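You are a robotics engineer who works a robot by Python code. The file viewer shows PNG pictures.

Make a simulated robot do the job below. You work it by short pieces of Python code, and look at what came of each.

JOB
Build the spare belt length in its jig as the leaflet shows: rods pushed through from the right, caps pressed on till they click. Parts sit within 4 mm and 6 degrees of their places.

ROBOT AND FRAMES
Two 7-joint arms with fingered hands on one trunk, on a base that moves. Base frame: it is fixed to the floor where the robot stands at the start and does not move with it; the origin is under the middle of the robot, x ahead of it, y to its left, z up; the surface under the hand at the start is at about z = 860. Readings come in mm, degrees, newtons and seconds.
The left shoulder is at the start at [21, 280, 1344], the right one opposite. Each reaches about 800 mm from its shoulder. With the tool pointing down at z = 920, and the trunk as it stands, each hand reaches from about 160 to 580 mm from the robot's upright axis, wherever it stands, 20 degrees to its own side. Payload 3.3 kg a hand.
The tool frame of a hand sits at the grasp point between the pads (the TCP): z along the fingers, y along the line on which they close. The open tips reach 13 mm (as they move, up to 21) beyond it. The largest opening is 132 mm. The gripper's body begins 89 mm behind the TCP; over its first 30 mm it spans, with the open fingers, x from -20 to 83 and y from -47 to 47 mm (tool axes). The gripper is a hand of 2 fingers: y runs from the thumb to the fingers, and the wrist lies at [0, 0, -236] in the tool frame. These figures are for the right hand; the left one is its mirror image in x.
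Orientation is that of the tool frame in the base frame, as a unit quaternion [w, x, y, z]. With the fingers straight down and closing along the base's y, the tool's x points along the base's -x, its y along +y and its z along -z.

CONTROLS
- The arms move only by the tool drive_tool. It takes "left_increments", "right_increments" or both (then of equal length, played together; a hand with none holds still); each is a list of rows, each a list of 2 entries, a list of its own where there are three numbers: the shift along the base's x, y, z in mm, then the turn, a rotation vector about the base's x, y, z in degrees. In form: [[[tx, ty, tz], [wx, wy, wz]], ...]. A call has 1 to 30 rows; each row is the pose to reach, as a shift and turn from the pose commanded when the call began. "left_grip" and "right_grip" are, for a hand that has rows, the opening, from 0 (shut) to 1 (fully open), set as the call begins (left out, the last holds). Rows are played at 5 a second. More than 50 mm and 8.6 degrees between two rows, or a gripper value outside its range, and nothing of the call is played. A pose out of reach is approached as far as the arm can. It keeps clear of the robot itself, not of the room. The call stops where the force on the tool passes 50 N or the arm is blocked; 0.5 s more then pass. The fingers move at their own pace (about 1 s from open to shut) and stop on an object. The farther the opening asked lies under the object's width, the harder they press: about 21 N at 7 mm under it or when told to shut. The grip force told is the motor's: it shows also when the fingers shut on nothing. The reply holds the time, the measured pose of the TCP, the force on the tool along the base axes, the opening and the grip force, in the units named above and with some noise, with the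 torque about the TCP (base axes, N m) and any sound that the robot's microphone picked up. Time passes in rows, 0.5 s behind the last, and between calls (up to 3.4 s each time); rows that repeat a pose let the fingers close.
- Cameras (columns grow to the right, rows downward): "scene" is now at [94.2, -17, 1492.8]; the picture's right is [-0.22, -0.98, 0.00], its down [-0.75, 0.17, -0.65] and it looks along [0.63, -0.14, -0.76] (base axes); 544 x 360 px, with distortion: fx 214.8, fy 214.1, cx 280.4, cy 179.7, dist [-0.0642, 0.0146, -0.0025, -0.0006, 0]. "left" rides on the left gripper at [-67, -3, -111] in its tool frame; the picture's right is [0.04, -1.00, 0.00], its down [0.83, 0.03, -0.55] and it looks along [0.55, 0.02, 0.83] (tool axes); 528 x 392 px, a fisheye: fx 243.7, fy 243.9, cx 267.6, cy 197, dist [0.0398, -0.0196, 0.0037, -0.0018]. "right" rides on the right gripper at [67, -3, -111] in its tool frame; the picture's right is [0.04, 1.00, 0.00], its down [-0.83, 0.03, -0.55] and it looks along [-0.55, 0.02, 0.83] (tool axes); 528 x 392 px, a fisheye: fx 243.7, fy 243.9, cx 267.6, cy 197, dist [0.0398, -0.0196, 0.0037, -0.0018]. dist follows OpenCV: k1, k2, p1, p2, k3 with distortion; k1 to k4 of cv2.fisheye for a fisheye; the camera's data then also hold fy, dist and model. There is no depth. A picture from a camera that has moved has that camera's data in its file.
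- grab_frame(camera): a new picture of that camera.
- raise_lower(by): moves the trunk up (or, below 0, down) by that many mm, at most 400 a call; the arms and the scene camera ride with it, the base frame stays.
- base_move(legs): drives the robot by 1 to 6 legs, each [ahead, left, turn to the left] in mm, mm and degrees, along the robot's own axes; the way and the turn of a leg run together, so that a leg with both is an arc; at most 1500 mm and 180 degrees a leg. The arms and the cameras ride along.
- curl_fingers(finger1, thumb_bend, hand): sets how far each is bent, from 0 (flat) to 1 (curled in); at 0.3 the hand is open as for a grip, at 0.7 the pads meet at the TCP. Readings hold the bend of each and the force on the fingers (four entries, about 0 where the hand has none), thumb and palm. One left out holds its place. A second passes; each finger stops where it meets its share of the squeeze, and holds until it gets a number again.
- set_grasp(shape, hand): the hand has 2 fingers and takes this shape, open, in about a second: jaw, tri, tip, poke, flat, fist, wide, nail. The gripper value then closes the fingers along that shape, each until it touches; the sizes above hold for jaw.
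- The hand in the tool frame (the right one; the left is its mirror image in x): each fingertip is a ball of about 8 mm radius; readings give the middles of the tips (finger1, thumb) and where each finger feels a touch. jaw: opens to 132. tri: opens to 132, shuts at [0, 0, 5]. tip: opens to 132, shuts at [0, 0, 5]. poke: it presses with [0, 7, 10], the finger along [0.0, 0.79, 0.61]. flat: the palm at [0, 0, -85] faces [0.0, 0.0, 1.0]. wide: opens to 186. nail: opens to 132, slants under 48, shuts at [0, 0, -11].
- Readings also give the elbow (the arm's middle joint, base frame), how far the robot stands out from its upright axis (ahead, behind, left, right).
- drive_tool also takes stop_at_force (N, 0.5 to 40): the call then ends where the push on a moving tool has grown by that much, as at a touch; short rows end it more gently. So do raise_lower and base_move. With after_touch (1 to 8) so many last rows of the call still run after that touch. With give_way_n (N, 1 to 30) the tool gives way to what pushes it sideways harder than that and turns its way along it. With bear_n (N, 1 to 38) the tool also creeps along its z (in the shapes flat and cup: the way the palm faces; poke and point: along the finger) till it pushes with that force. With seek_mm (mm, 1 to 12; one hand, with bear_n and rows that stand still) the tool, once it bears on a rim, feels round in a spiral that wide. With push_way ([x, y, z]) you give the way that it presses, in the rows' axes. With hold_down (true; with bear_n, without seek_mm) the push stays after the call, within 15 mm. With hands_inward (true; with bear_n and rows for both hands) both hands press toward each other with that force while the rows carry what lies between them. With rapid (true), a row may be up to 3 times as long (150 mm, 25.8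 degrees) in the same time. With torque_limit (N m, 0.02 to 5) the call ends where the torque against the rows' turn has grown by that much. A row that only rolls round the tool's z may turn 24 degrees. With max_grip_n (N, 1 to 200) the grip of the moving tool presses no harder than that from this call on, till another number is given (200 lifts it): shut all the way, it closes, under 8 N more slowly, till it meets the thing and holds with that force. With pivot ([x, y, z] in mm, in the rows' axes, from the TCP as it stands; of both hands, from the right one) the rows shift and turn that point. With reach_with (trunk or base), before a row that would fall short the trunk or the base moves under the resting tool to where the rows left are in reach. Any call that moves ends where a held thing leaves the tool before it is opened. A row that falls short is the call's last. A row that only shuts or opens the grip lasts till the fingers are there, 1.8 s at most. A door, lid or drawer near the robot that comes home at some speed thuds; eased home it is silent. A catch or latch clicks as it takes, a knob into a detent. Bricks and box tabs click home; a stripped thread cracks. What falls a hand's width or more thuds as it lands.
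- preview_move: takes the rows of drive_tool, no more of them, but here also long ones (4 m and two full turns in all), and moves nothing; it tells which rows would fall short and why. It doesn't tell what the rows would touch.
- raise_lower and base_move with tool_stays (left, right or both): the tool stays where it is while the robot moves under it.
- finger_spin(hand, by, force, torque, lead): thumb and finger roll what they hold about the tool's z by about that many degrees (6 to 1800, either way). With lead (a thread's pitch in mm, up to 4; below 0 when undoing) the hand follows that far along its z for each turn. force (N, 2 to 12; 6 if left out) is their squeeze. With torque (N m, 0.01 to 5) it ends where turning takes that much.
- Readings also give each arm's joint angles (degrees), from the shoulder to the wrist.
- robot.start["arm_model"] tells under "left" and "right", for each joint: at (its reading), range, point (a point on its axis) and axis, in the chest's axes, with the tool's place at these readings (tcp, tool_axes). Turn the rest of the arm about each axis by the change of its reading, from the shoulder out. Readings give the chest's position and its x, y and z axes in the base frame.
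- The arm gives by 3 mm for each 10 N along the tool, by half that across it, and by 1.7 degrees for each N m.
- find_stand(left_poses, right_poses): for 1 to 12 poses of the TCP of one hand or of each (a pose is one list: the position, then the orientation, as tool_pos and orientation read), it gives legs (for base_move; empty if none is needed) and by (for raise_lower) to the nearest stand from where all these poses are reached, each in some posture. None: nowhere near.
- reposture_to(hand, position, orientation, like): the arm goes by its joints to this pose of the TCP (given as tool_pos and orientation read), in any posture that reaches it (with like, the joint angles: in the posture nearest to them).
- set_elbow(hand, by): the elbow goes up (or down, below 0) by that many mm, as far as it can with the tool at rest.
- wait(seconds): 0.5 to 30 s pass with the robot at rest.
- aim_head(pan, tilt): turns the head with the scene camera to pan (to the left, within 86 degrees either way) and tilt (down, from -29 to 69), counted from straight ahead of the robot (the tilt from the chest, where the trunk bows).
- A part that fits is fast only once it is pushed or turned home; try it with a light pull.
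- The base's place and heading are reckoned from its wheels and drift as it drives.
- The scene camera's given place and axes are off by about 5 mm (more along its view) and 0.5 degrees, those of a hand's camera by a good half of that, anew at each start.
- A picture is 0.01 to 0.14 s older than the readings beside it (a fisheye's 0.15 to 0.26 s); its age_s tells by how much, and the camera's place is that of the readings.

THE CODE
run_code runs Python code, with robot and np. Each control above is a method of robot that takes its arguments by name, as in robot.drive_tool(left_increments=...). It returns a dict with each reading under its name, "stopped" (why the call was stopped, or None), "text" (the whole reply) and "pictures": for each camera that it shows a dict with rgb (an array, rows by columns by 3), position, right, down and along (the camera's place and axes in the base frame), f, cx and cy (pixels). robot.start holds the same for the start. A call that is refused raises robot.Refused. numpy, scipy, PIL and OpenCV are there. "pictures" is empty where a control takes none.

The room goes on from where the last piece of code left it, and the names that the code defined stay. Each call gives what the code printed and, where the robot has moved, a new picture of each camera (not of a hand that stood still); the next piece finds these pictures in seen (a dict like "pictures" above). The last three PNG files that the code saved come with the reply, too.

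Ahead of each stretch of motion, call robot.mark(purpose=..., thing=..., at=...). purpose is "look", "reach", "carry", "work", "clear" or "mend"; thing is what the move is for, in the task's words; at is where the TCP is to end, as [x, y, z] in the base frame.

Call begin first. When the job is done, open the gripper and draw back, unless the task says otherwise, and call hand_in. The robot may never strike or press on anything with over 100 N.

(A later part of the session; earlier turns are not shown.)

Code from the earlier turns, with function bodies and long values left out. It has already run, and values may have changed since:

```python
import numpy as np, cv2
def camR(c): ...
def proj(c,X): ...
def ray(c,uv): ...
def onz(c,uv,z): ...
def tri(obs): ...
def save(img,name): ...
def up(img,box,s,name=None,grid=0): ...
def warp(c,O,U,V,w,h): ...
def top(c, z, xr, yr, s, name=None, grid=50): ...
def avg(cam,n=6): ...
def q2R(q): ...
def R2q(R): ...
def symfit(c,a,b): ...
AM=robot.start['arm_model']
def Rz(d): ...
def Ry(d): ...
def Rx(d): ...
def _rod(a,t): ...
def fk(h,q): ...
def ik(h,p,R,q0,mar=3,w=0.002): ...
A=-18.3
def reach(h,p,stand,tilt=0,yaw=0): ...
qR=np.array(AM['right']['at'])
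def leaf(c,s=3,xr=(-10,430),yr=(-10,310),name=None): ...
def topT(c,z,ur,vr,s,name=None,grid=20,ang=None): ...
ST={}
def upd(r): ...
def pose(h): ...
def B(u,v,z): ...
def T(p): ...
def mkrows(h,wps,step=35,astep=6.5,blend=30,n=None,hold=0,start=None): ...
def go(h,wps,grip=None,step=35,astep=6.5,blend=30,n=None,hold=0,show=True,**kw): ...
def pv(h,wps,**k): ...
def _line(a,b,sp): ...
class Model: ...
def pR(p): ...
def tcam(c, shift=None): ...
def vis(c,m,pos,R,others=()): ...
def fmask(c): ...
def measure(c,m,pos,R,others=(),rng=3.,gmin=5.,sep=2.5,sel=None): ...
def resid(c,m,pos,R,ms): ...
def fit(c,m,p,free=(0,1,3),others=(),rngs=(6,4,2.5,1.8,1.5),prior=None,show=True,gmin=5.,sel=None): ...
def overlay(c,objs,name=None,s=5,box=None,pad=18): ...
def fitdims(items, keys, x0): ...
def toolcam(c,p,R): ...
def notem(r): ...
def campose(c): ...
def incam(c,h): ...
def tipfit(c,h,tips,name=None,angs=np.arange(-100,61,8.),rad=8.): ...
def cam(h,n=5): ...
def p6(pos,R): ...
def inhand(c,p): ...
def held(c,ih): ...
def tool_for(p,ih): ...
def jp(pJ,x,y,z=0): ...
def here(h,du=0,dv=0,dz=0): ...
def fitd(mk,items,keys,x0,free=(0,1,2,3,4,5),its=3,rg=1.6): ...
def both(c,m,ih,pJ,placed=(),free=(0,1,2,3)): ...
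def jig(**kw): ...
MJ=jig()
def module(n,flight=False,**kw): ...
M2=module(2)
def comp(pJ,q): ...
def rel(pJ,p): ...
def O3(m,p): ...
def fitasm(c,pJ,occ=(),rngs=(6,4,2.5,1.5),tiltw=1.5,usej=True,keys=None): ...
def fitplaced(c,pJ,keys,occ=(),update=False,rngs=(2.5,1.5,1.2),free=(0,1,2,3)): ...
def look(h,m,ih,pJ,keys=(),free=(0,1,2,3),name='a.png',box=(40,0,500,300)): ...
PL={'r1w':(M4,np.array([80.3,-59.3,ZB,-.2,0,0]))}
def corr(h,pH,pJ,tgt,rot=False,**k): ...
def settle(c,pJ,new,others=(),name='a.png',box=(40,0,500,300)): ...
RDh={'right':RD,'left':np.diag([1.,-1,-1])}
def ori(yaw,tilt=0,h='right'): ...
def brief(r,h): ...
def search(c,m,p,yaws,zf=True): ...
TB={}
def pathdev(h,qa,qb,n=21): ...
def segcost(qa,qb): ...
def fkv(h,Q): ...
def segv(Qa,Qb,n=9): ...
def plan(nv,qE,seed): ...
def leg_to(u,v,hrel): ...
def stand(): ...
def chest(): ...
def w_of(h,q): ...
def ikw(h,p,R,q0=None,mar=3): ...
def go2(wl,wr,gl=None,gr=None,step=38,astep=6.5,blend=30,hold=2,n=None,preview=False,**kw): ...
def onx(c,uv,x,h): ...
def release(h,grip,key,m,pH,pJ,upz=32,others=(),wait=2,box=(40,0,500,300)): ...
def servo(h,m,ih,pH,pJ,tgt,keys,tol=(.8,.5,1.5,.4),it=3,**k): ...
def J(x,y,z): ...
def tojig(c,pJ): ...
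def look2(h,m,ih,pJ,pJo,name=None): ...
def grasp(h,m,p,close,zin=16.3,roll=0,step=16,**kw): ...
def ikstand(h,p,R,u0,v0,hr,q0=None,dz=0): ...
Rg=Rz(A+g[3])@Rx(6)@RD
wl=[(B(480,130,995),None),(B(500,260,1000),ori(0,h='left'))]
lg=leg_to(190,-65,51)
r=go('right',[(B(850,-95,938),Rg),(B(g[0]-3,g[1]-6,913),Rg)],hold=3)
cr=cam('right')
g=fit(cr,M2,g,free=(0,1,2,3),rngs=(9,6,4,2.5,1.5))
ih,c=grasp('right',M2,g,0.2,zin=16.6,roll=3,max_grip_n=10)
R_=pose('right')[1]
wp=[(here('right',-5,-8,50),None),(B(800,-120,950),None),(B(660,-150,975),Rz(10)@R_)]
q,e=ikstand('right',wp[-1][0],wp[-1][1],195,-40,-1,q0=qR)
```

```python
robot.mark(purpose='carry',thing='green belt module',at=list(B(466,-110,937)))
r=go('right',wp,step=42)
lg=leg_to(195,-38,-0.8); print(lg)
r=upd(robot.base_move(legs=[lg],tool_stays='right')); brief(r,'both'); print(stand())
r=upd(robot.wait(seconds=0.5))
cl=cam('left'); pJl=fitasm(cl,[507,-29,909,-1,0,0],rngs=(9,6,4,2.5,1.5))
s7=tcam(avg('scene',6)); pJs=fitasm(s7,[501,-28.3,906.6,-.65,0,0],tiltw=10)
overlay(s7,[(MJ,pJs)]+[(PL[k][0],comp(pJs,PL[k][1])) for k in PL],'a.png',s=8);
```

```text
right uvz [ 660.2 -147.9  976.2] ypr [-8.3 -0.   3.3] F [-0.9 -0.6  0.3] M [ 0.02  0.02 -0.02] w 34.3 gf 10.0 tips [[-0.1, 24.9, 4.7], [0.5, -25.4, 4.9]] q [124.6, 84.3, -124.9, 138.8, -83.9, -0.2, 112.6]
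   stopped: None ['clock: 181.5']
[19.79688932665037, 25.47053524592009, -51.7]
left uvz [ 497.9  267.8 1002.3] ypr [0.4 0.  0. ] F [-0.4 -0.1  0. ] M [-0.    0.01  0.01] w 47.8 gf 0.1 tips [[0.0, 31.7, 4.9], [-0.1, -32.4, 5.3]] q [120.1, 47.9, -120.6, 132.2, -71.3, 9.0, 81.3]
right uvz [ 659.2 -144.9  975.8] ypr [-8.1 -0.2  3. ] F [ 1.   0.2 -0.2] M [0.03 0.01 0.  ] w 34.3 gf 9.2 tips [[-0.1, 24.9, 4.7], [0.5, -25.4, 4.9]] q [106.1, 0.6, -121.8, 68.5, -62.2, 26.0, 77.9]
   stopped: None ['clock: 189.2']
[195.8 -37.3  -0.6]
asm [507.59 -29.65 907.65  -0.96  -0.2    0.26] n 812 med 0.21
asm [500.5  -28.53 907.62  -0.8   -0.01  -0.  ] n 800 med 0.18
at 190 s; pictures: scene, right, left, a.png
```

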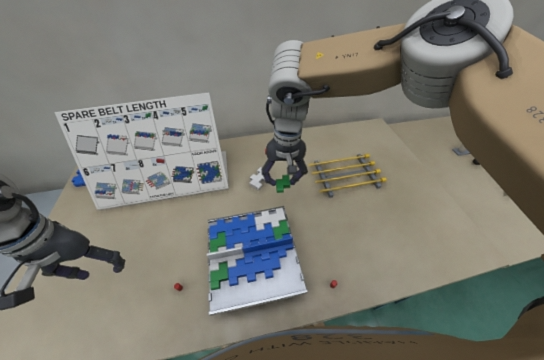

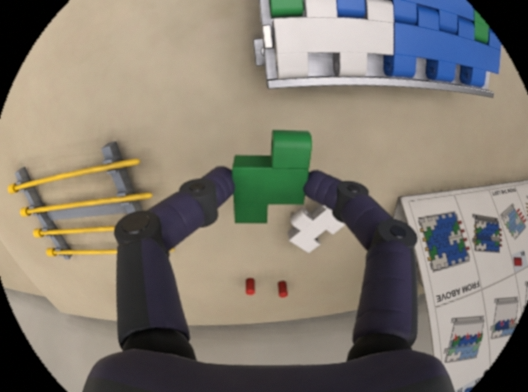

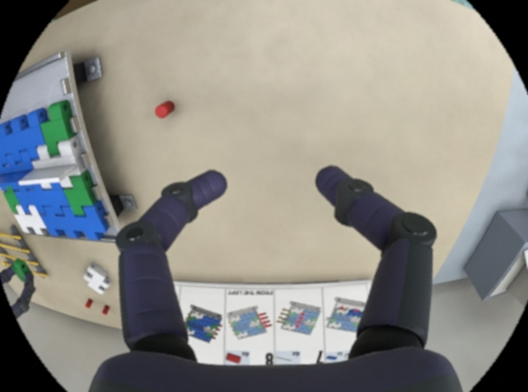

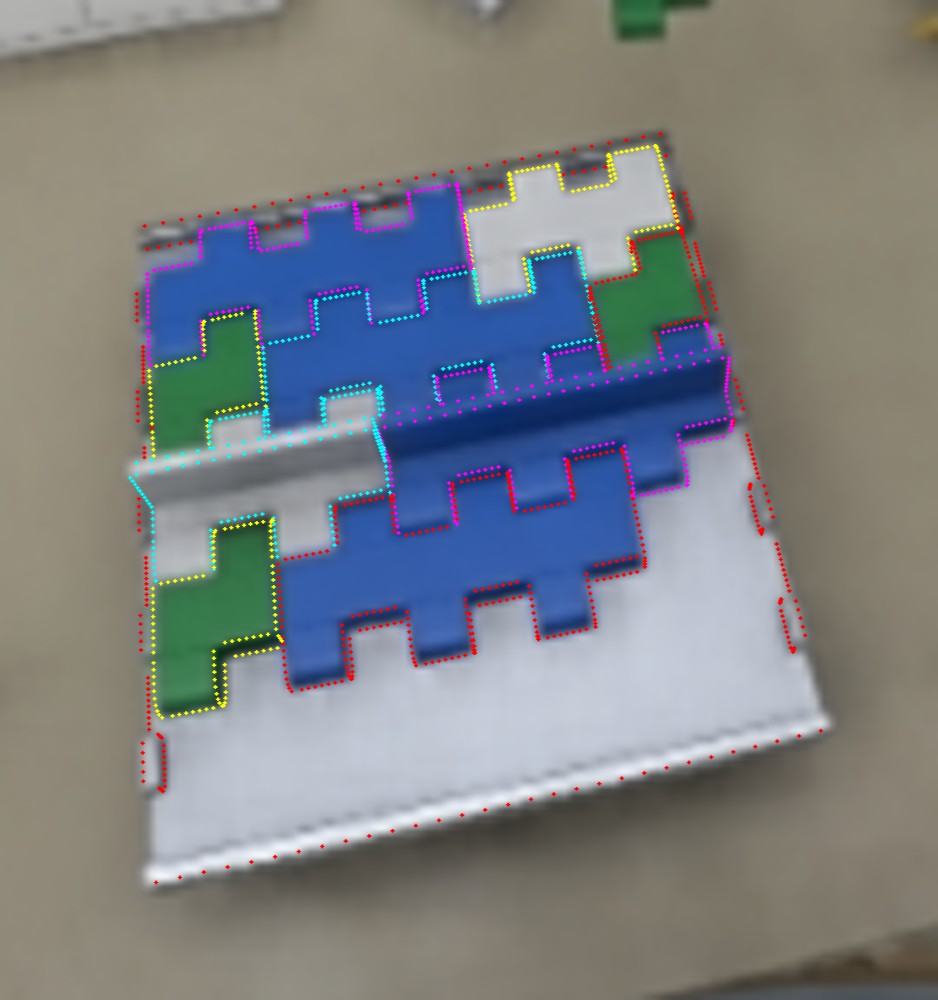

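```python
pJ=np.array([506,-30,909.5,-.88,0,0.])
tp,tR=tool_for(jp(pJ,-42,-81,23),ih)
wp=[(B(545,-125,992),tR),(tp+B(-4,0,42),None),(tp,None)]
rr=pv('right',wp+[(tp-[0,0,12],None)],blend=18)
if 'every row' in rr['text']:
    r=go('right',wp,hold=3,blend=18)
    c,pH,pJ,o=look('right',M2,ih,pJ,['r3b','r4b'],free=(0,1,2,3,4,5))
```

```text
every row is in reach
right fingertips at the last pose, as now bent (base frame): [[414.0, -229.0, 933.0], [398.0, -276.0, 930.0]]
right uvz [ 465.  -112.9  948.6] ypr [-0.9  0.2  3. ] F [-0.2  0.1 -0.2] M [ 0.01 -0.05  0.04] w 34.3 gf 10.0 tips [[-0.1, 24.9, 4.7], [0.5, -25.4, 4.9]] q [103.3, 4.3, -109.4, 119.1, -65.0, 1.2, 113.7]
   stopped: None ['clock: 192.9']
fit [ 465.5  -112.49  932.04   -1.18   -0.42   -1.01] n 76 med|r| 0.22 in 0.75
asm [506.65 -32.15 908.76  -0.87  -0.27  -0.41] n 728 med 0.23
held [-39.82 -81.13  22.88  -0.32  -0.14  -0.6 ] inhand [-0.57 -0.44 16.56]
   r3b [ -0.36 -40.45   1.3    0.91  -0.     0.  ] n 37
   r4b [-39.59  -0.57   1.07  -0.29   0.    -0.  ] n 155
at 193 s; pictures: scene, right, a.png
```

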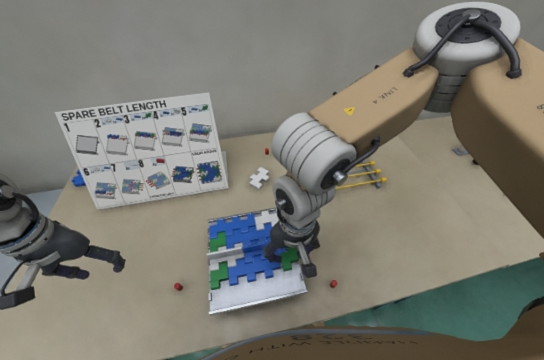

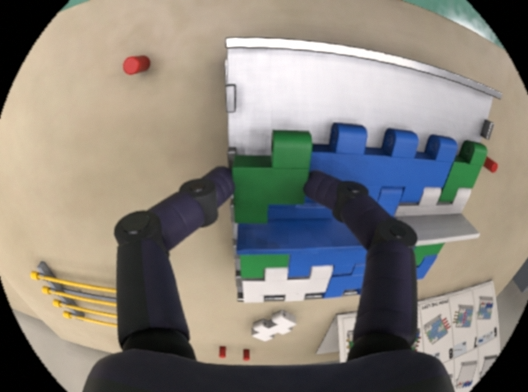

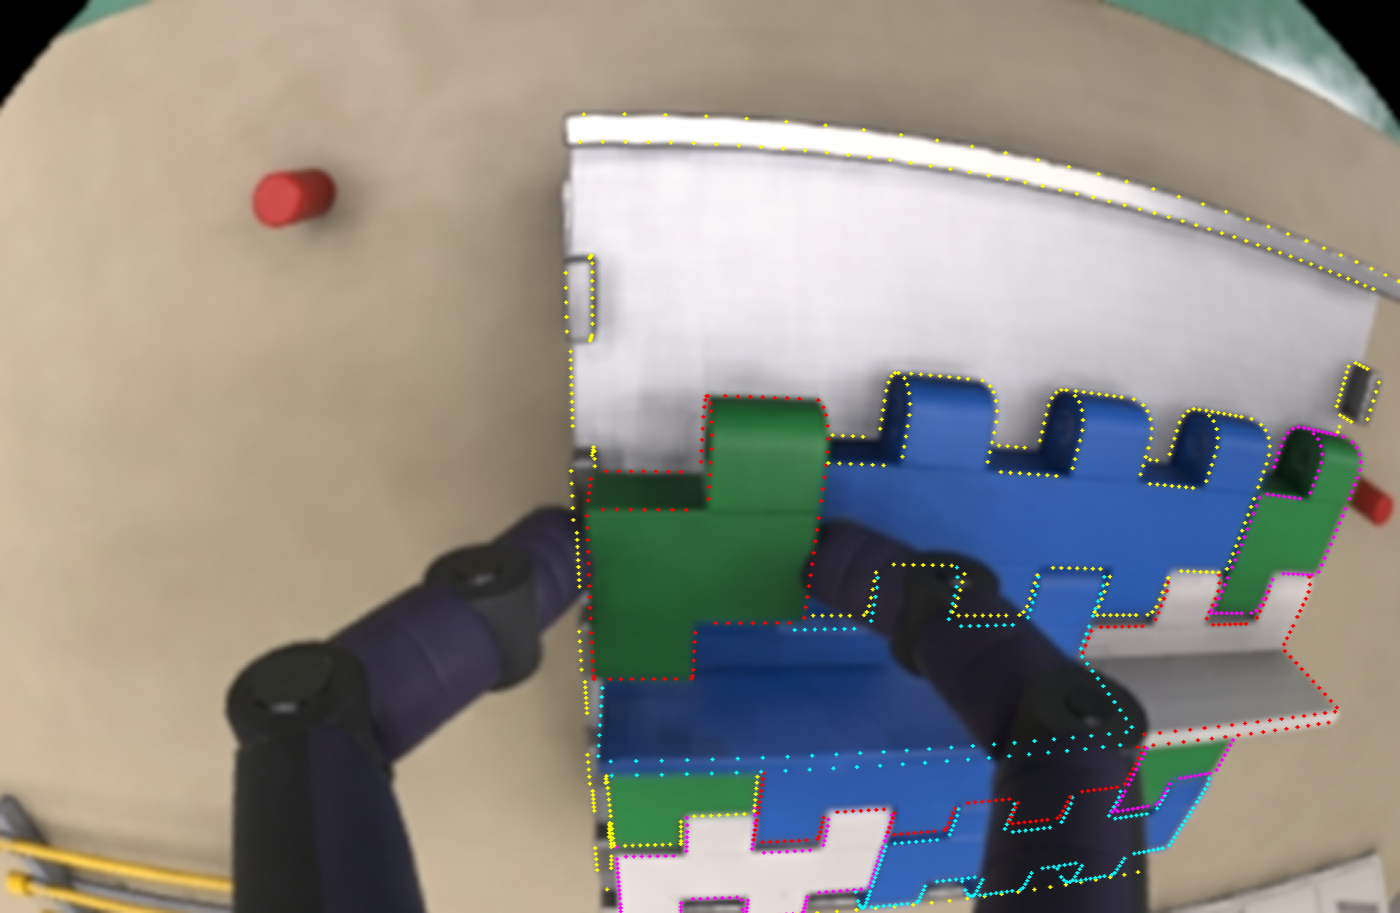

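```python
r=corr('right',pH,pJ,[-40.3,-80.7,13.4,0],n=2)
c,pH,pJ,o=look('right',M2,ih,pJ,['r4b'],free=(0,1,2,3,4,5),name=None)
q=rel(pJ,pH)
if abs(q[1]+80.15)>0.45 or abs(q[0]+40.3)>0.9:
    c,pH,pJ,ok=servo('right',M2,ih,pH,pJ,[-40.3,-80.15,13.3,0],['r4b'],tol=(.9,.45,1.2,.8),it=2)
```

```text
cmd [-0.43  0.37 -9.49] dyaw 0
right uvz [ 464.4 -111.6  939.7] ypr [-0.9  0.2  3. ] F [ 0.2 -0.2 -0.3] M [0.02 0.01 0.  ] w 34.3 gf 9.8 tips [[-0.1, 24.9, 4.7], [0.5, -25.4, 4.9]] q [102.6, 3.6, -111.3, 118.7, -63.5, -0.2, 113.5]
   stopped: None ['clock: 193.9']
fit [ 464.8  -111.32  923.36   -1.25   -0.25   -1.23] n 75 med|r| 0.24 in 0.68
asm [506.43 -29.16 909.64  -0.9   -0.31  -0.41] n 733 med 0.23
held [-40.26 -82.9   13.35  -0.35   0.06  -0.82] inhand [-0.41 -0.55 16.33]
   r4b [-39.64  -0.59   1.16  -0.21   0.    -0.  ] n 161
cmd [ 0.    2.75 -0.07] dyaw 0
right uvz [ 464.1 -109.6  939. ] ypr [-0.9  0.2  3. ] F [ 0.1  0.2 -0.4] M [-0.03  0.02  0.01] w 34.3 gf 10.4 tips [[-0.1, 24.9, 4.7], [0.5, -25.4, 4.9]] q [102.5, 3.1, -111.2, 118.2, -63.6, 0.0, 113.5]
   stopped: None ['clock: 194.8']
fit [ 464.51 -109.3   922.63   -1.2    -0.35   -1.16] n 75 med|r| 0.22 in 0.81
asm [505.82 -29.51 909.3   -0.91  -0.3   -0.4 ] n 734 med 0.22
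held [-39.98 -80.52  12.98  -0.29  -0.05  -0.76] inhand [-0.46 -0.52 16.36]
   r4b [-39.61  -0.59   1.13  -0.25   0.    -0.  ] n 161
at 195 s; pictures: scene, right
```

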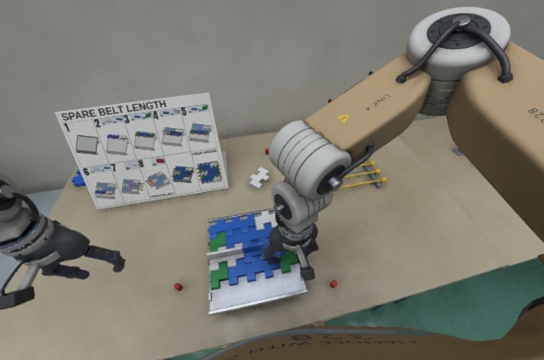

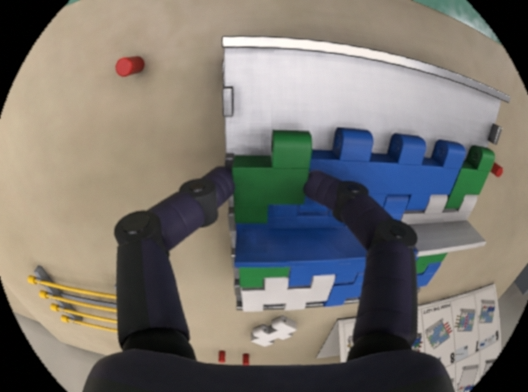

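```python
r=go('right',[(here('right',-0.2,0.6,0),None)],n=1,hold=3)
c,pH,pJ,o=look('right',M2,ih,pJ,['r4b'],free=(0,1,2,3,4,5),name=None)
q=rel(pJ,pH); F=T(r['right_mean force'])
if -80.5<q[1]<-79 and F[2]<0.3:
    c,pJ=release('right',0.36,'r4gr',M2,pH,pJ,box=(150,30,500,270))
    oth=[O3(MJ,pJ)]+[O3(PL[j][0],comp(pJ,PL[j][1])) for j in PL if j!='r4gr']
    p=fit(c,M2,comp(pJ,PL['r4gr'][1]),free=(0,1,2,3,4,5),others=oth,rngs=(4,3,2,1.5,1.2)); print(rel(pJ,p).round(2))
    o=fitplaced(c,pJ,['r4b','r4gl'])
```

```text
right uvz [ 465.2 -108.4  939.1] ypr [-0.9  0.2  3. ] F [ 0.1 -0.1  0. ] M [ 0.03 -0.    0.  ] w 34.3 gf 10.1 tips [[-0.1, 24.9, 4.7], [0.5, -25.4, 4.9]] q [102.6, 3.1, -111.1, 118.2, -63.6, 0.1, 113.6]
   stopped: None ['clock: 195.7']
fit [ 465.52 -108.25  922.69   -1.39   -0.08   -1.47] n 72 med|r| 0.24 in 0.81
asm [506.99 -28.68 908.86  -0.98  -0.23  -0.46] n 731 med 0.22
held [-40.06 -80.37  13.35  -0.41   0.15  -1.01] inhand [-0.39 -0.68 16.4 ]
   r4b [-39.65  -0.55   1.21  -0.12  -0.     0.  ] n 162
right uvz [ 463.8 -107.2  970.8] ypr [-0.9  0.2  3. ] F [-0.5 -0.3 -0.1] M [ 0.01 -0.02 -0.01] w 48.1 gf 0.0 tips [[-0.3, 32.1, 4.9], [-0.3, -32.7, 5.4]] q [106.7, 4.1, -107.1, 120.4, -65.5, 4.8, 115.7]
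   stopped: None ['clock: 197.9']
asm [506.62 -29.   908.86  -0.99  -0.4   -0.42] n 767 med 0.21
   r4gr [-40.68 -80.32   0.75  -2.08   0.01  -0.01] n 58
fit [ 464.98 -109.37  909.25   -4.5    -2.     -3.19] n 75 med|r| 0.14 in 0.87
[-40.25 -81.08   0.08  -3.51  -1.58  -2.79]
   r4b [-39.63  -0.44   1.13  -0.06  -0.     0.  ] n 168
   r4gl [-40.07  79.8    0.78  -1.76   0.01  -0.01] n 64
at 198 s; pictures: scene, right, a.png
```

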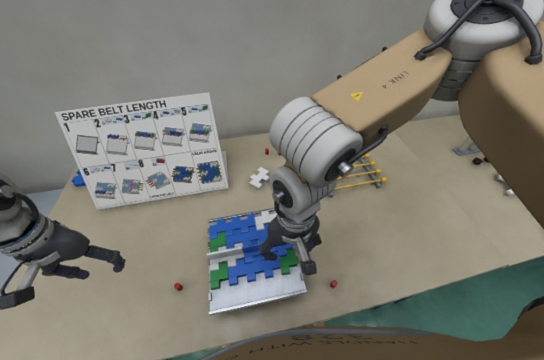

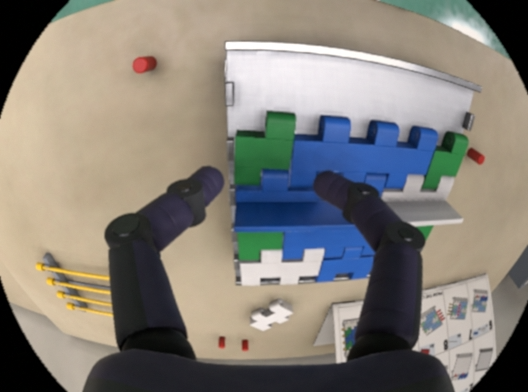

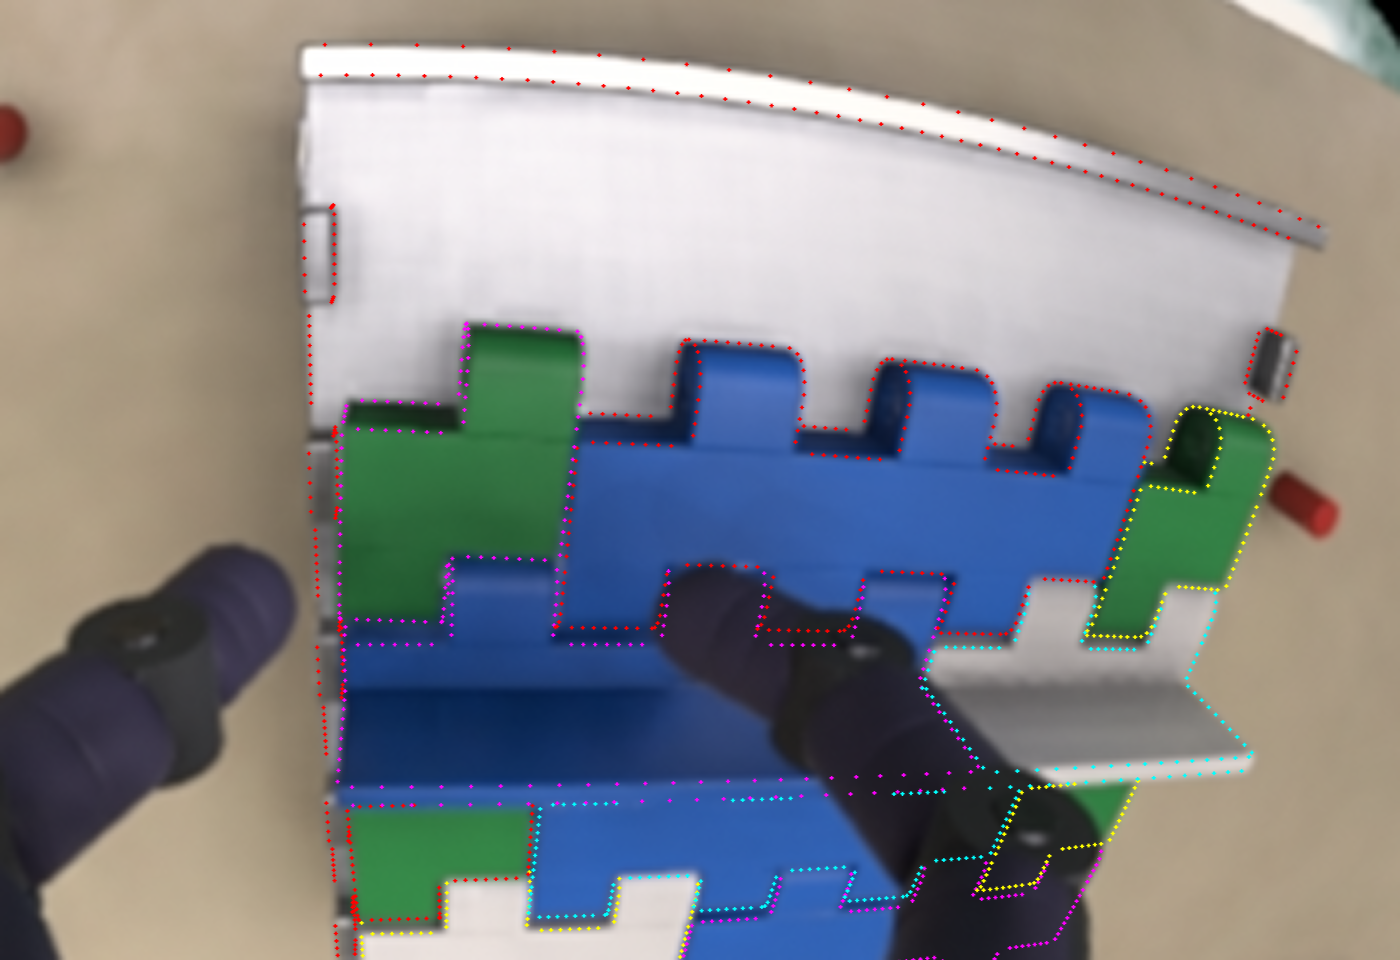

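```python
import os
cs=tcam(avg('scene',8)); up(cs['rgb'],(0,0,544,360),2.6,'s.png',grid=40)
cr=cam('right'); cl=cam('left')
up(cr['rgb'],(0,0,528,392),2,'r.png'); up(cl['rgb'],(0,0,528,392),2,'l.png')
print(ST['text'])
print(TB, pJ)
print(AM)
```

```text
clock: 197.9
left_tool_pos: [556.6, 97.9, 1002.3]
left_orientation: [0.0, 0.988, -0.156, 0.0]
left_ft_force: [-0.2, 0.1, 0.0]
left_mean force: [-0.26, -0.07, 0.03]
left_moment: [-0.02, 0.0, 0.0]
left_width: 47.8
left_finger_force: 0.0
left_shape: jaw
left_bend: [0.56, 0.56]
left_finger forces: [0.0, 0.0, 0.1, 0.1, 0.1, 0.0]
left_fingertips: [[0.0, 31.7, 4.9], [-0.1, -32.4, 5.3]]
left_joint angles: [120.1, 47.8, -120.5, 132.0, -71.3, 9.1, 81.2]
left_elbow: [534.7, 291.7, 1365.7]
right_tool_pos: [406.7, -247.4, 970.8]
right_orientation: [0.003, 0.167, 0.986, 0.026]
right_ft_force: [0.3, 0.1, -0.6]
right_mean force: [-0.6, -0.08, -0.13]
right_moment: [0.0, -0.02, -0.01]
right_width: 48.1
right_finger_force: 0.0
right_shape: jaw
right_bend: [0.55, 0.56]
right_finger forces: [0.1, 0.1, 0.0, 0.0, 0.0, 0.0]
right_fingertips: [[-0.3, 32.1, 4.9], [-0.3, -32.7, 5.4]]
right_joint angles: [106.7, 4.1, -107.1, 120.4, -65.5, 4.8, 115.7]
right_elbow: [376.2, -449.8, 1350.4]
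right joints allow a turn about the tool's z of: [60.0, -290.0]
trunk travel left (down, up): [-557.0, 204.0]
robot x, y, heading: [174.2, -96.8, -18.9]
stands out: [377.0, 309.0, 552.0, 343.0]
chest position: [182.2, -94.3, 1275.0]
chest axes: [[0.9466, -0.3223, -0.013], [0.3223, 0.9466, -0.0013], [0.0128, -0.003, 0.9999]]
head pan, tilt: [-12.6, 49.6]
{'bA': array([430.08889838, 329.61798044, 860.        ,  -5.2280826 ,   0.        ,   0.        ]), 'bB': array([617.48764438, 450.11712748, 860.18167002, -13.29239898,   0.        ,   0.        ]), 'g1': array([546.51396873, 289.73329432, 859.7640597 , -12.93953829,   0.        ,   0.        ]), 'g2': array([472.73966553, 531.61685926, 860.        , -52.97743997,   0.        ,   0.        ]), 'wF': array([763.63057846, 523.88790632, 860.        , -46.72016434,   0.        ,   0.        ]), 'bD': array([955.82407539, 534.57811157, 860.        , -92.87169775,   0.        ,   0.        ]), 'g3': array([ 710.14626432, -212.61354532,  861.46674067,  -31.30399355,    0.        ,    0.        ]), 'g4': array([913.18969238, -51.5765804 , 860.        , -17.53701247,   0.        ,   0.        ]), 'w2': array([780.35861652, -91.34634598, 860.        ,  42.72392192,   0.        ,   0.        ]), 'bF': array([ 545.36151066, -241.26596233,  860.90967753,  -91.15557738,    0.        ,    0.        ])} [506.62289021 -28.99800025 908.8559109   -0.99203705  -0.39560335  -0.421587  ]
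{'left': {'at': [119.45, -8.63, 101.7, 109.51, 73.36, 24.74, -101.58], 'range': [[-66.0, 170.0], [-23.0, 147.0], [-147.0, 147.0], [2.0, 144.0], [-84.0, 84.0], [-115.0, 115.0], [-172.0, 172.0]], 'point': [[15.1, 213.8, 1.0], [15.1, 279.9, 1.0], [90.2, 266.7, 43.8], [271.8, 263.6, 140.6], [282.6, 459.3, 101.0], [312.2, 465.3, 37.0], [312.7, 465.3, -18.0]], 'axis': [[0.0, -1.0, -0.0003], [-0.4949, -0.0002, 0.869], [-0.8591, 0.1501, -0.4892], [-0.4581, 0.2003, 0.866], [-0.886, -0.1818, -0.4266], [-0.2002, 0.9798, -0.0018], [-0.0092, 0.0, 1.0]], 'slides': [False, False, False, False, False, False, False], 'tcp': [314.4, 465.3, -199.4], 'tool_axes': [[-1.0, 0.0004, -0.0092], [0.0004, 1.0, 0.0], [0.0092, 0.0, -1.0]]}, 'right': {'at': [126.22, 29.51, -110.71, 116.04, -74.42, 26.75, 84.59], 'range': [[-66.0, 170.0], [-23.0, 147.0], [-147.0, 147.0], [2.0, 144.0], [-84.0, 84.0], [-115.0, 115.0], [-172.0, 172.0]], 'point': [[15.1, -214.5, 0.9], [15.1, -280.6, 0.9], [76.3, -323.6, 46.0], [235.5, -401.0, 151.0], [302.9, -215.7, 117.2], [335.3, -218.7, 54.3], [335.9, -218.6, -0.7]], 'axis': [[0.0, -1.0, -0.0003], [0.5938, 0.0002, -0.8046], [0.7003, -0.4926, 0.5166], [-0.4153, 0.3075, 0.8561], [0.8841, -0.0852, 0.4594], [0.0948, 0.9955, 0.0022], [0.0107, 0.0012, -0.9999]], 'slides': [False, False, False, False, False, False, False], 'tcp': [337.9, -218.4, -182.0], 'tool_axes': [[-0.9999, 0.0005, -0.0107], [0.0005, 1.0, 0.0012], [0.0107, 0.0012, -0.9999]]}}
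at 198 s; pictures: s.png, r.png, l.png
```

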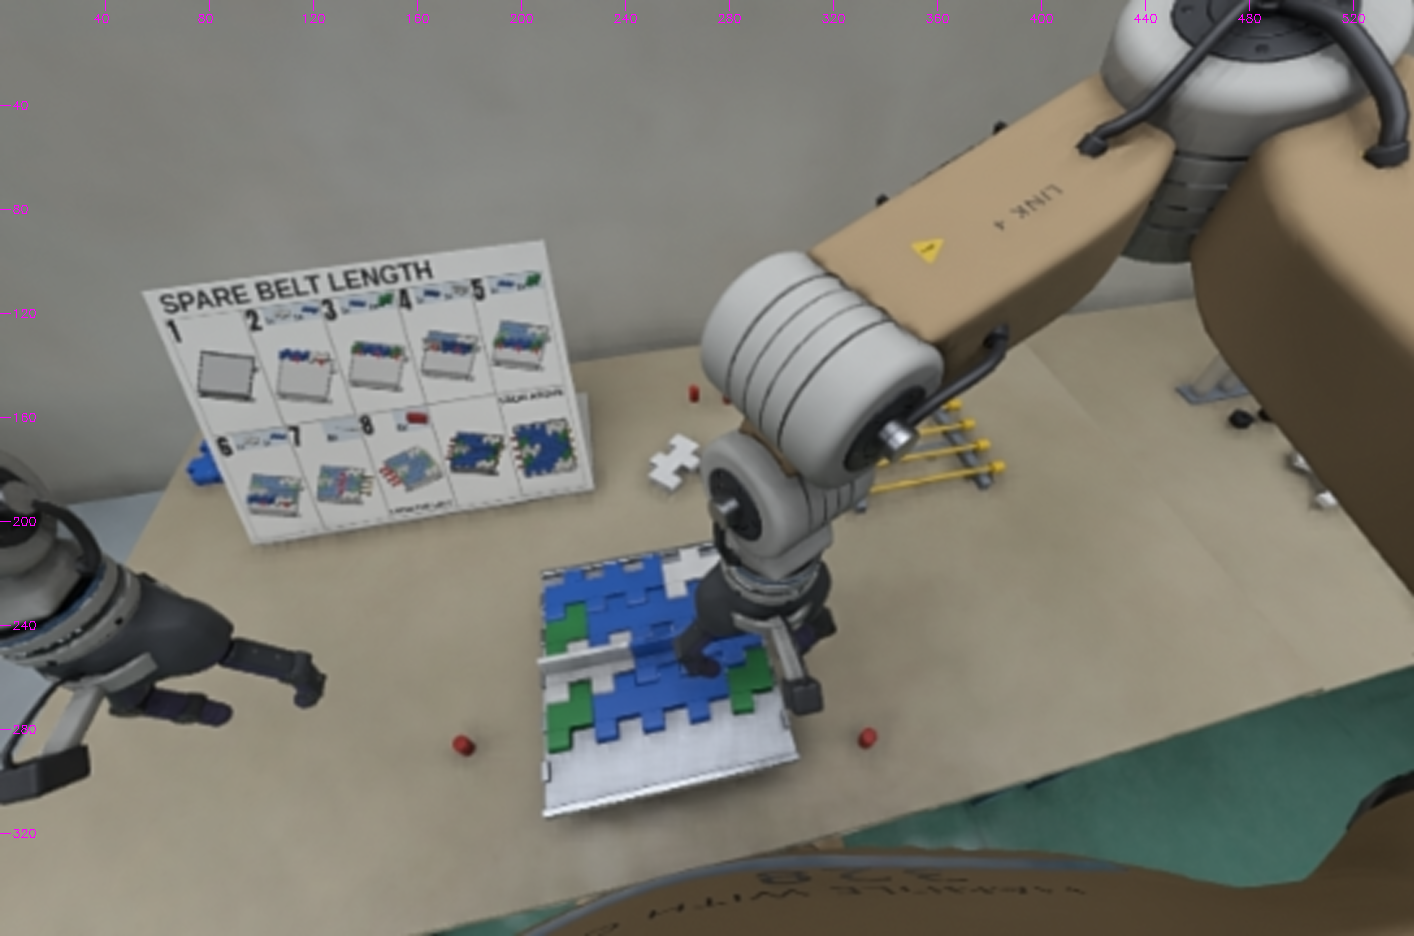

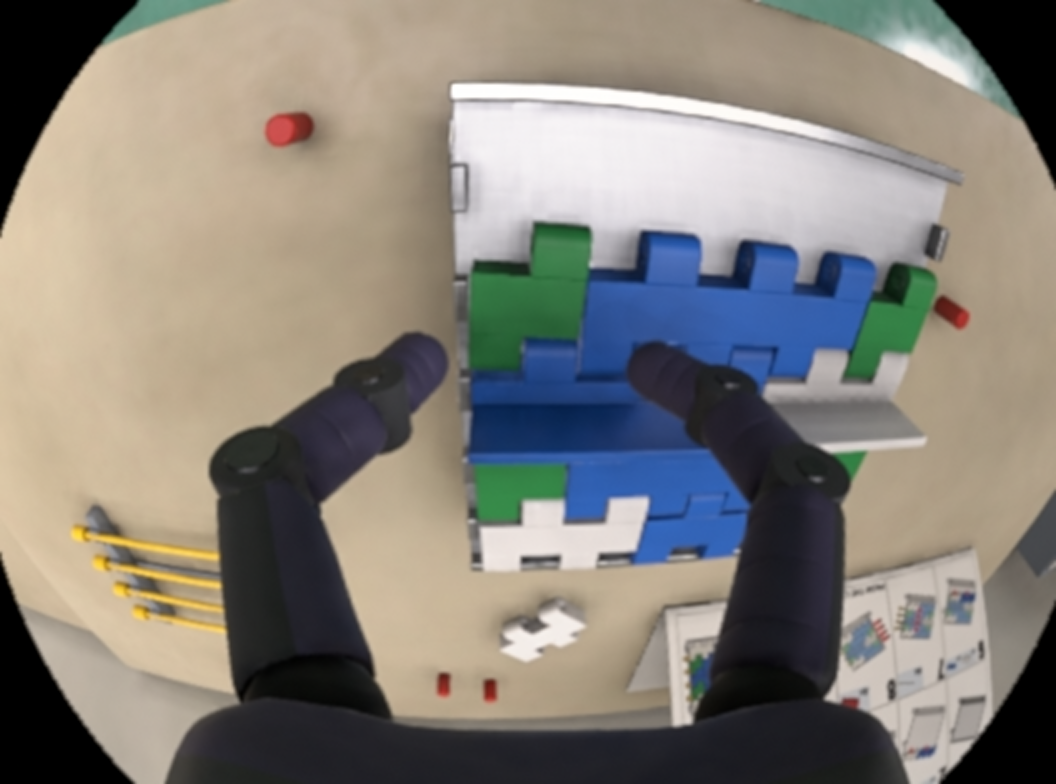

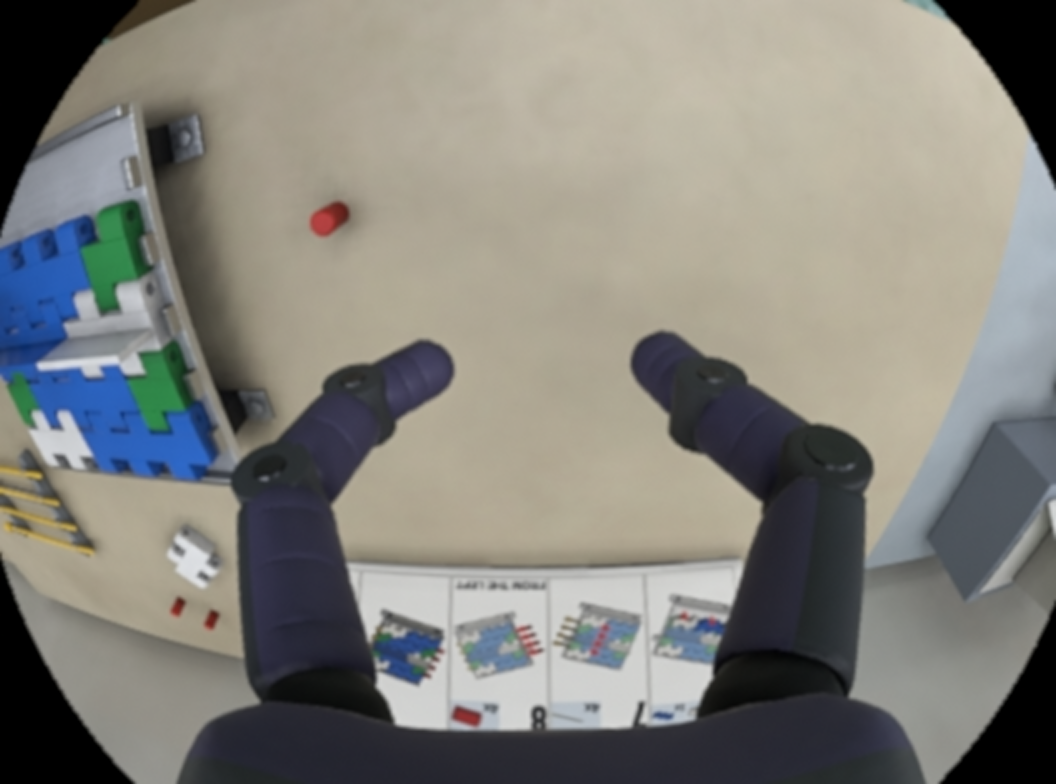

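```python
import dis
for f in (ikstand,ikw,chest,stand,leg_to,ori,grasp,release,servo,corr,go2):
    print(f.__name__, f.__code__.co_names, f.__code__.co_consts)
print(RDh)
qL=np.array(ST['left_joint angles']); qR_=np.array(ST['right_joint angles'])
print(stand())
print(ikstand('left',B(903,537,875),ori(0,30,'left'),195,150,-30,qL))
```

```text
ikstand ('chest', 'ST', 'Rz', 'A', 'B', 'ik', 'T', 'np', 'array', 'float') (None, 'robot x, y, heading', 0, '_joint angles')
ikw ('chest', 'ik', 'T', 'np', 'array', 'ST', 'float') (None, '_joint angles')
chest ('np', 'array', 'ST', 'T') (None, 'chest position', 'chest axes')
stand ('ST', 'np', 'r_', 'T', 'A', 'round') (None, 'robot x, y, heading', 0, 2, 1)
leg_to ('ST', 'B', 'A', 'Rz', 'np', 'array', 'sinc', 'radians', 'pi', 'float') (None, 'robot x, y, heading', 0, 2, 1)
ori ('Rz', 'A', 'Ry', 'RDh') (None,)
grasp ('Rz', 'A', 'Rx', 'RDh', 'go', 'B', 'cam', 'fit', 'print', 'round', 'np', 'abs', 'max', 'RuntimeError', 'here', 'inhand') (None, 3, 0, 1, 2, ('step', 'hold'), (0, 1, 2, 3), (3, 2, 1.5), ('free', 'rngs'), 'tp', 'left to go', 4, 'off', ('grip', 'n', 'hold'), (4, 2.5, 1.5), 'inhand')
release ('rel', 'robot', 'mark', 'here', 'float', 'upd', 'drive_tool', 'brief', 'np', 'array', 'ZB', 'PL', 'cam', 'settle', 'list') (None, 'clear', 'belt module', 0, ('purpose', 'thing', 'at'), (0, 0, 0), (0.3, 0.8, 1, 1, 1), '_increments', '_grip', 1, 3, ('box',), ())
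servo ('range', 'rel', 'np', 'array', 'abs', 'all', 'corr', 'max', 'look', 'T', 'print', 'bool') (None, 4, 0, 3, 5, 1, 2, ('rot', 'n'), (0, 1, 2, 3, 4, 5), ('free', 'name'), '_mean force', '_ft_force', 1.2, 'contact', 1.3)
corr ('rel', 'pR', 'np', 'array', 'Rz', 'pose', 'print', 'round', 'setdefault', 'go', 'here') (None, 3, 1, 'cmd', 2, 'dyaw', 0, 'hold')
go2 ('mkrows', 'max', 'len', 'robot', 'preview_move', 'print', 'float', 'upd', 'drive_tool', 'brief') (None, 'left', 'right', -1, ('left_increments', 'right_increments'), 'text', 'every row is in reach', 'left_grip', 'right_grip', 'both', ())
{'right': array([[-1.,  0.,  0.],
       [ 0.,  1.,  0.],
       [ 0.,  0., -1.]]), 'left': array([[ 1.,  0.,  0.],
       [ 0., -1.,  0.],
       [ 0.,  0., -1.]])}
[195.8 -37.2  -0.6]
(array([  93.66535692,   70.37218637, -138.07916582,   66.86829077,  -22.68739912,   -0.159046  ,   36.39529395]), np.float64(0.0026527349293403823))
at 198 s; pictures: none, as the robot has not moved
```

```python
import glob,time
fs=sorted(glob.glob('*'),key=os.path.getmtime); print(fs)
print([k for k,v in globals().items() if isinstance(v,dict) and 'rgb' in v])
p=B(955.8,534.6,876.5)
for yaw in (-92.9,87.1):
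    r=robot.find_stand(left_poses=[list(map(float,p))+R2q(ori(yaw,0,'left'))]); print(r['text'])
p=B(901,529,874)
for tl in (25,30,35):
    r=robot.find_stand(left_poses=[list(map(float,p))+R2q(ori(-3,tl,'left'))]); print(r['text'])
print(robot.start['text'][:3000])
```

```text
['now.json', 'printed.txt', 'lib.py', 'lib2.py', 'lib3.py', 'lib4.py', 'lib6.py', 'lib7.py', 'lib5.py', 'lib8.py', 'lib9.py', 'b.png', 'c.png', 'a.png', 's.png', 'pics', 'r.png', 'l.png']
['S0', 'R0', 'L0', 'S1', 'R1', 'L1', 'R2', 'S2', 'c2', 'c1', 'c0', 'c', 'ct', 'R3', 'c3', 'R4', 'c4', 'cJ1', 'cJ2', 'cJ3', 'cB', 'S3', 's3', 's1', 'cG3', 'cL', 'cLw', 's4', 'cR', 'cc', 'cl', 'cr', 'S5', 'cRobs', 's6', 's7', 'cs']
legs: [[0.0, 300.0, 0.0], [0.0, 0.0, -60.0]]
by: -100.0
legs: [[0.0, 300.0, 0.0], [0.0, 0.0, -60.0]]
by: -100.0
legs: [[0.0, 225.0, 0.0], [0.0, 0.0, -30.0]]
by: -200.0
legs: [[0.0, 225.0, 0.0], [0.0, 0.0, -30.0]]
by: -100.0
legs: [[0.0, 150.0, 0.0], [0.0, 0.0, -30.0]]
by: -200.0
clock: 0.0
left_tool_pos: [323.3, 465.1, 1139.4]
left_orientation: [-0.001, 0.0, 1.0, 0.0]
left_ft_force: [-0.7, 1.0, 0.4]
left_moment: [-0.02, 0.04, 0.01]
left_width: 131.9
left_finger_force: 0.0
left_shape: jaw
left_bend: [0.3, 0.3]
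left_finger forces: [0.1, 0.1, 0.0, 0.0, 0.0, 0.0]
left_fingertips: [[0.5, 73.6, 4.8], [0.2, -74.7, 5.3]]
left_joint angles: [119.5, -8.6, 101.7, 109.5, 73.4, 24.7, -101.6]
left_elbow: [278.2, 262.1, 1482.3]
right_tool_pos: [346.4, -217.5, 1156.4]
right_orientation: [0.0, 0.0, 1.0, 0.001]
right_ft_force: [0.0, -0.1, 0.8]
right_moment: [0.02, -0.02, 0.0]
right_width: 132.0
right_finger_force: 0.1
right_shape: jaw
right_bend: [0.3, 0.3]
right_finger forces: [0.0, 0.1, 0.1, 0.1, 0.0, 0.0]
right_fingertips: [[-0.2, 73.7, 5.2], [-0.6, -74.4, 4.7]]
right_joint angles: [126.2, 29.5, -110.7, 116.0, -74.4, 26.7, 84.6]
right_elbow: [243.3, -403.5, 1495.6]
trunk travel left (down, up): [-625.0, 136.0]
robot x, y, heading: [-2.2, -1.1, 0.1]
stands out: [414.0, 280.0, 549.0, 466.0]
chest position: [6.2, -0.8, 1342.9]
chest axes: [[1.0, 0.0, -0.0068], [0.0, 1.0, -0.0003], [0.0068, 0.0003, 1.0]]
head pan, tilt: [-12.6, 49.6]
at 198 s; pictures: scene
```

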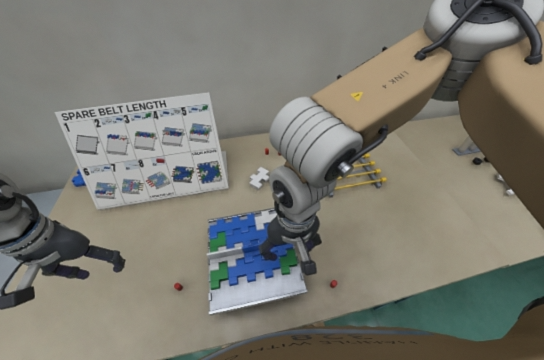

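```python
for u in (930,945,956,965,975,990,1010):
    r=robot.find_stand(left_poses=[list(map(float,B(u,534.6,876.5)))+R2q(ori(-92.9,0,'left'))]); print(u,r['text'].replace('\n',' '))
for (u0,v0,hr) in [(199,263,-60.6),(199,270,-65),(199,250,-65),(199,260,-70),(205,263,-62)]:
  for dz in (0,-60,-100,-140):
    out=[]
    for tl in (0,2):
        R=Rz(A)@Ry(-tl)@Rz(-92.9)@RDh['left']
        q,e=ikstand('left',B(955.8,534.6,876.5),R,u0,v0,hr,np.array([85,90,-120,30,-30,40,100.]),dz)
        out.append((q.round(0),round(e,1)))
    print((u0,v0,hr),dz,out)
```

```text
930 legs: [[0.0, 300.0, 0.0], [0.0, 0.0, -60.0]] by: -100.0
945 legs: [[0.0, 300.0, 0.0], [0.0, 0.0, -60.0]] by: -100.0
956 legs: [[0.0, 300.0, 0.0], [0.0, 0.0, -60.0]] by: -100.0
965 legs: None by: None
975 legs: None by: None
990 legs: None by: None
1010 legs: None by: None
(199, 263, -60.6) 0 [(array([  35.,   75., -144.,    7.,   44.,   63.,   21.]), np.float64(0.0)), (array([  30.,   75., -144.,    5.,   50.,   59.,   27.]), np.float64(1.4))]
(199, 263, -60.6) -60 [(array([-49., 109., -50.,  49.,  19.,  52.,  -5.]), np.float64(0.0)), (array([-48., 111., -55.,  53.,  23.,  47.,  -2.]), np.float64(0.0))]
(199, 263, -60.6) -100 [(array([-40., 113., -62.,  52.,  25.,  54.,  -1.]), np.float64(0.0)), (array([-41., 115., -66.,  55.,  31.,  49.,   3.]), np.float64(0.0))]
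(199, 263, -60.6) -140 [(array([-39., 114., -73.,  45.,  48.,  56.,  18.]), np.float64(0.0)), (array([-42., 116., -77.,  48.,  53.,  49.,  20.]), np.float64(0.0))]
(199, 270, -65) 0 [(array([  72.,   85., -138.,   33.,  -37.,   49.,  -54.]), np.float64(0.0)), (array([  49.,   87., -103.,   33.,  -47.,   41.,  -64.]), np.float64(0.0))]
(199, 270, -65) -60 [(array([-46., 105., -67.,  46.,  38.,  49.,   8.]), np.float64(0.0)), (array([-36., 108., -70.,  54.,  27.,  45.,  -2.]), np.float64(0.0))]
(199, 270, -65) -100 [(array([-29., 111., -77.,  53.,  29.,  52.,   0.]), np.float64(0.0)), (array([-27., 113., -78.,  58.,  27.,  48.,  -2.]), np.float64(0.0))]
(199, 270, -65) -140 [(array([-23., 115., -83.,  54.,  32.,  56.,   2.]), np.float64(0.0)), (array([-22., 117., -84.,  59.,  29.,  52.,  -1.]), np.float64(0.0))]
(199, 250, -65) 0 [(array([  70.,   86., -144.,   33.,  -25.,   53.,  -46.]), np.float64(0.0)), (array([  72.,   89., -138.,   36.,  -34.,   46.,  -54.]), np.float64(0.0))]
(199, 250, -65) -60 [(array([-33., 103., -72.,  46.,  26.,  53.,  -3.]), np.float64(0.0)), (array([-27., 105., -75.,  52.,  21.,  48.,  -7.]), np.float64(0.0))]
(199, 250, -65) -100 [(array([-22., 108., -81.,  50.,  26.,  55.,  -3.]), np.float64(0.0)), (array([-20., 111., -82.,  55.,  23.,  50.,  -7.]), np.float64(0.0))]
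(199, 250, -65) -140 [(array([-21., 110., -91.,  44.,  45.,  57.,  12.]), np.float64(0.0)), (array([-19., 115., -89.,  55.,  32.,  53.,   0.]), np.float64(0.0))]
(199, 260, -70) 0 [(array([  44.,   91., -144.,   38.,   17.,   52.,  -11.]), np.float64(0.0)), (array([  28.,   95., -120.,   46.,    4.,   47.,  -23.]), np.float64(0.0))]
(199, 260, -70) -60 [(array([  -8.,   98., -108.,   40.,   43.,   50.,   10.]), np.float64(0.0)), (array([  -8.,  103., -102.,   50.,   31.,   46.,   -2.]), np.float64(0.0))]
(199, 260, -70) -100 [(array([  -2.,  100., -119.,   35.,   57.,   52.,   21.]), np.float64(0.0)), (array([ -11.,  106., -106.,   50.,   43.,   47.,    7.]), np.float64(0.0))]
(199, 260, -70) -140 [(array([   3.,  104., -123.,   33.,   62.,   56.,   25.]), np.float64(0.0)), (array([  -8.,  105., -120.,   39.,   65.,   47.,   26.]), np.float64(0.0))]
(205, 263, -62) 0 [(array([-63., 100., -20.,  46.,  -9.,  48., -28.]), np.float64(1.2)), (array([-59., 102., -33.,  50.,   6.,  44., -16.]), np.float64(0.0))]
(205, 263, -62) -60 [(array([-49., 109., -59.,  50.,  32.,  49.,   4.]), np.float64(0.0)), (array([-48., 111., -63.,  54.,  33.,  43.,   4.]), np.float64(0.0))]
(205, 263, -62) -100 [(array([-41., 113., -71.,  51.,  39.,  50.,   9.]), np.float64(0.0)), (array([-45., 114., -74.,  53.,  46.,  44.,  13.]), np.float64(0.0))]
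(205, 263, -62) -140 [(array([-39., 113., -81.,  44.,  57.,  52.,  23.]), np.float64(0.0)), (array([-29., 119., -77.,  60.,  31.,  51.,   1.]), np.float64(0.0))]
at 198 s; pictures: scene
```

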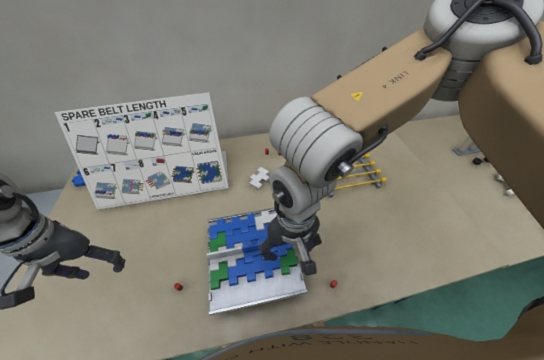

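```python
W2=TB['w2']
robot.mark(purpose='reach',thing='flat white belt module',at=[float(x) for x in B(W2[0],W2[1],877)])
s0=stand()
# place in the present stand that the 30 deg turn carries to just short of the module
tgt=np.array([W2[0]-6,W2[1]-4,0])-np.array([s0[0],s0[1],0]); pre=Rz(-30.6)@tgt+np.array([s0[0],s0[1],0])
print(pre)
Rw=Rz(A+W2[3]-30.6)@Rx(-2)@RDh['right']
wps=[(B(472,-128,1000),None),(B(560,-260,1000),Rz(A+6)@RDh['right']),(B(pre[0],pre[1],935),Rw)]
r=pv('right',wps)
```

```text
[ 664.19081804 -381.75930095    0.        ]
every row is in reach
right fingertips at the last pose, as now bent (base frame): [[514.0, -541.0, 929.0], [507.0, -606.0, 931.0]]
at 198 s; pictures: scene
```

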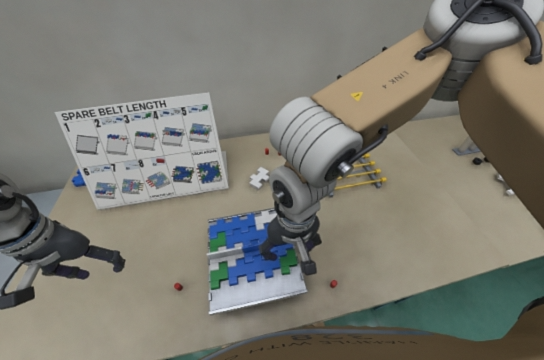

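```python
r=go('right',wps,grip=0.71,blend=40,hold=2)
cRod=cam('right',8); up(cRod['rgb'],(0,0,528,392),2.5,'r.png',grid=40)
sC=tcam(avg('scene',8)); up(sC['rgb'],(140,120,420,330),5,'s.png',grid=20)
cLC=cam('left',8)
```

```text
right uvz [ 664.5 -383.3  935.8] ypr [12.  -0.2 -2.1] F [ 0.   0.1 -0.2] M [-0.01  0.01  0.02] w 92.1 gf 0.1 tips [[0.5, 53.7, 4.7], [0.6, -55.1, 4.6]] q [103.4, 29.8, -126.1, 72.9, -65.1, 17.1, 31.3]
   stopped: None ['clock: 201.6']
at 202 s; pictures: scene, right, r.png, s.png
```

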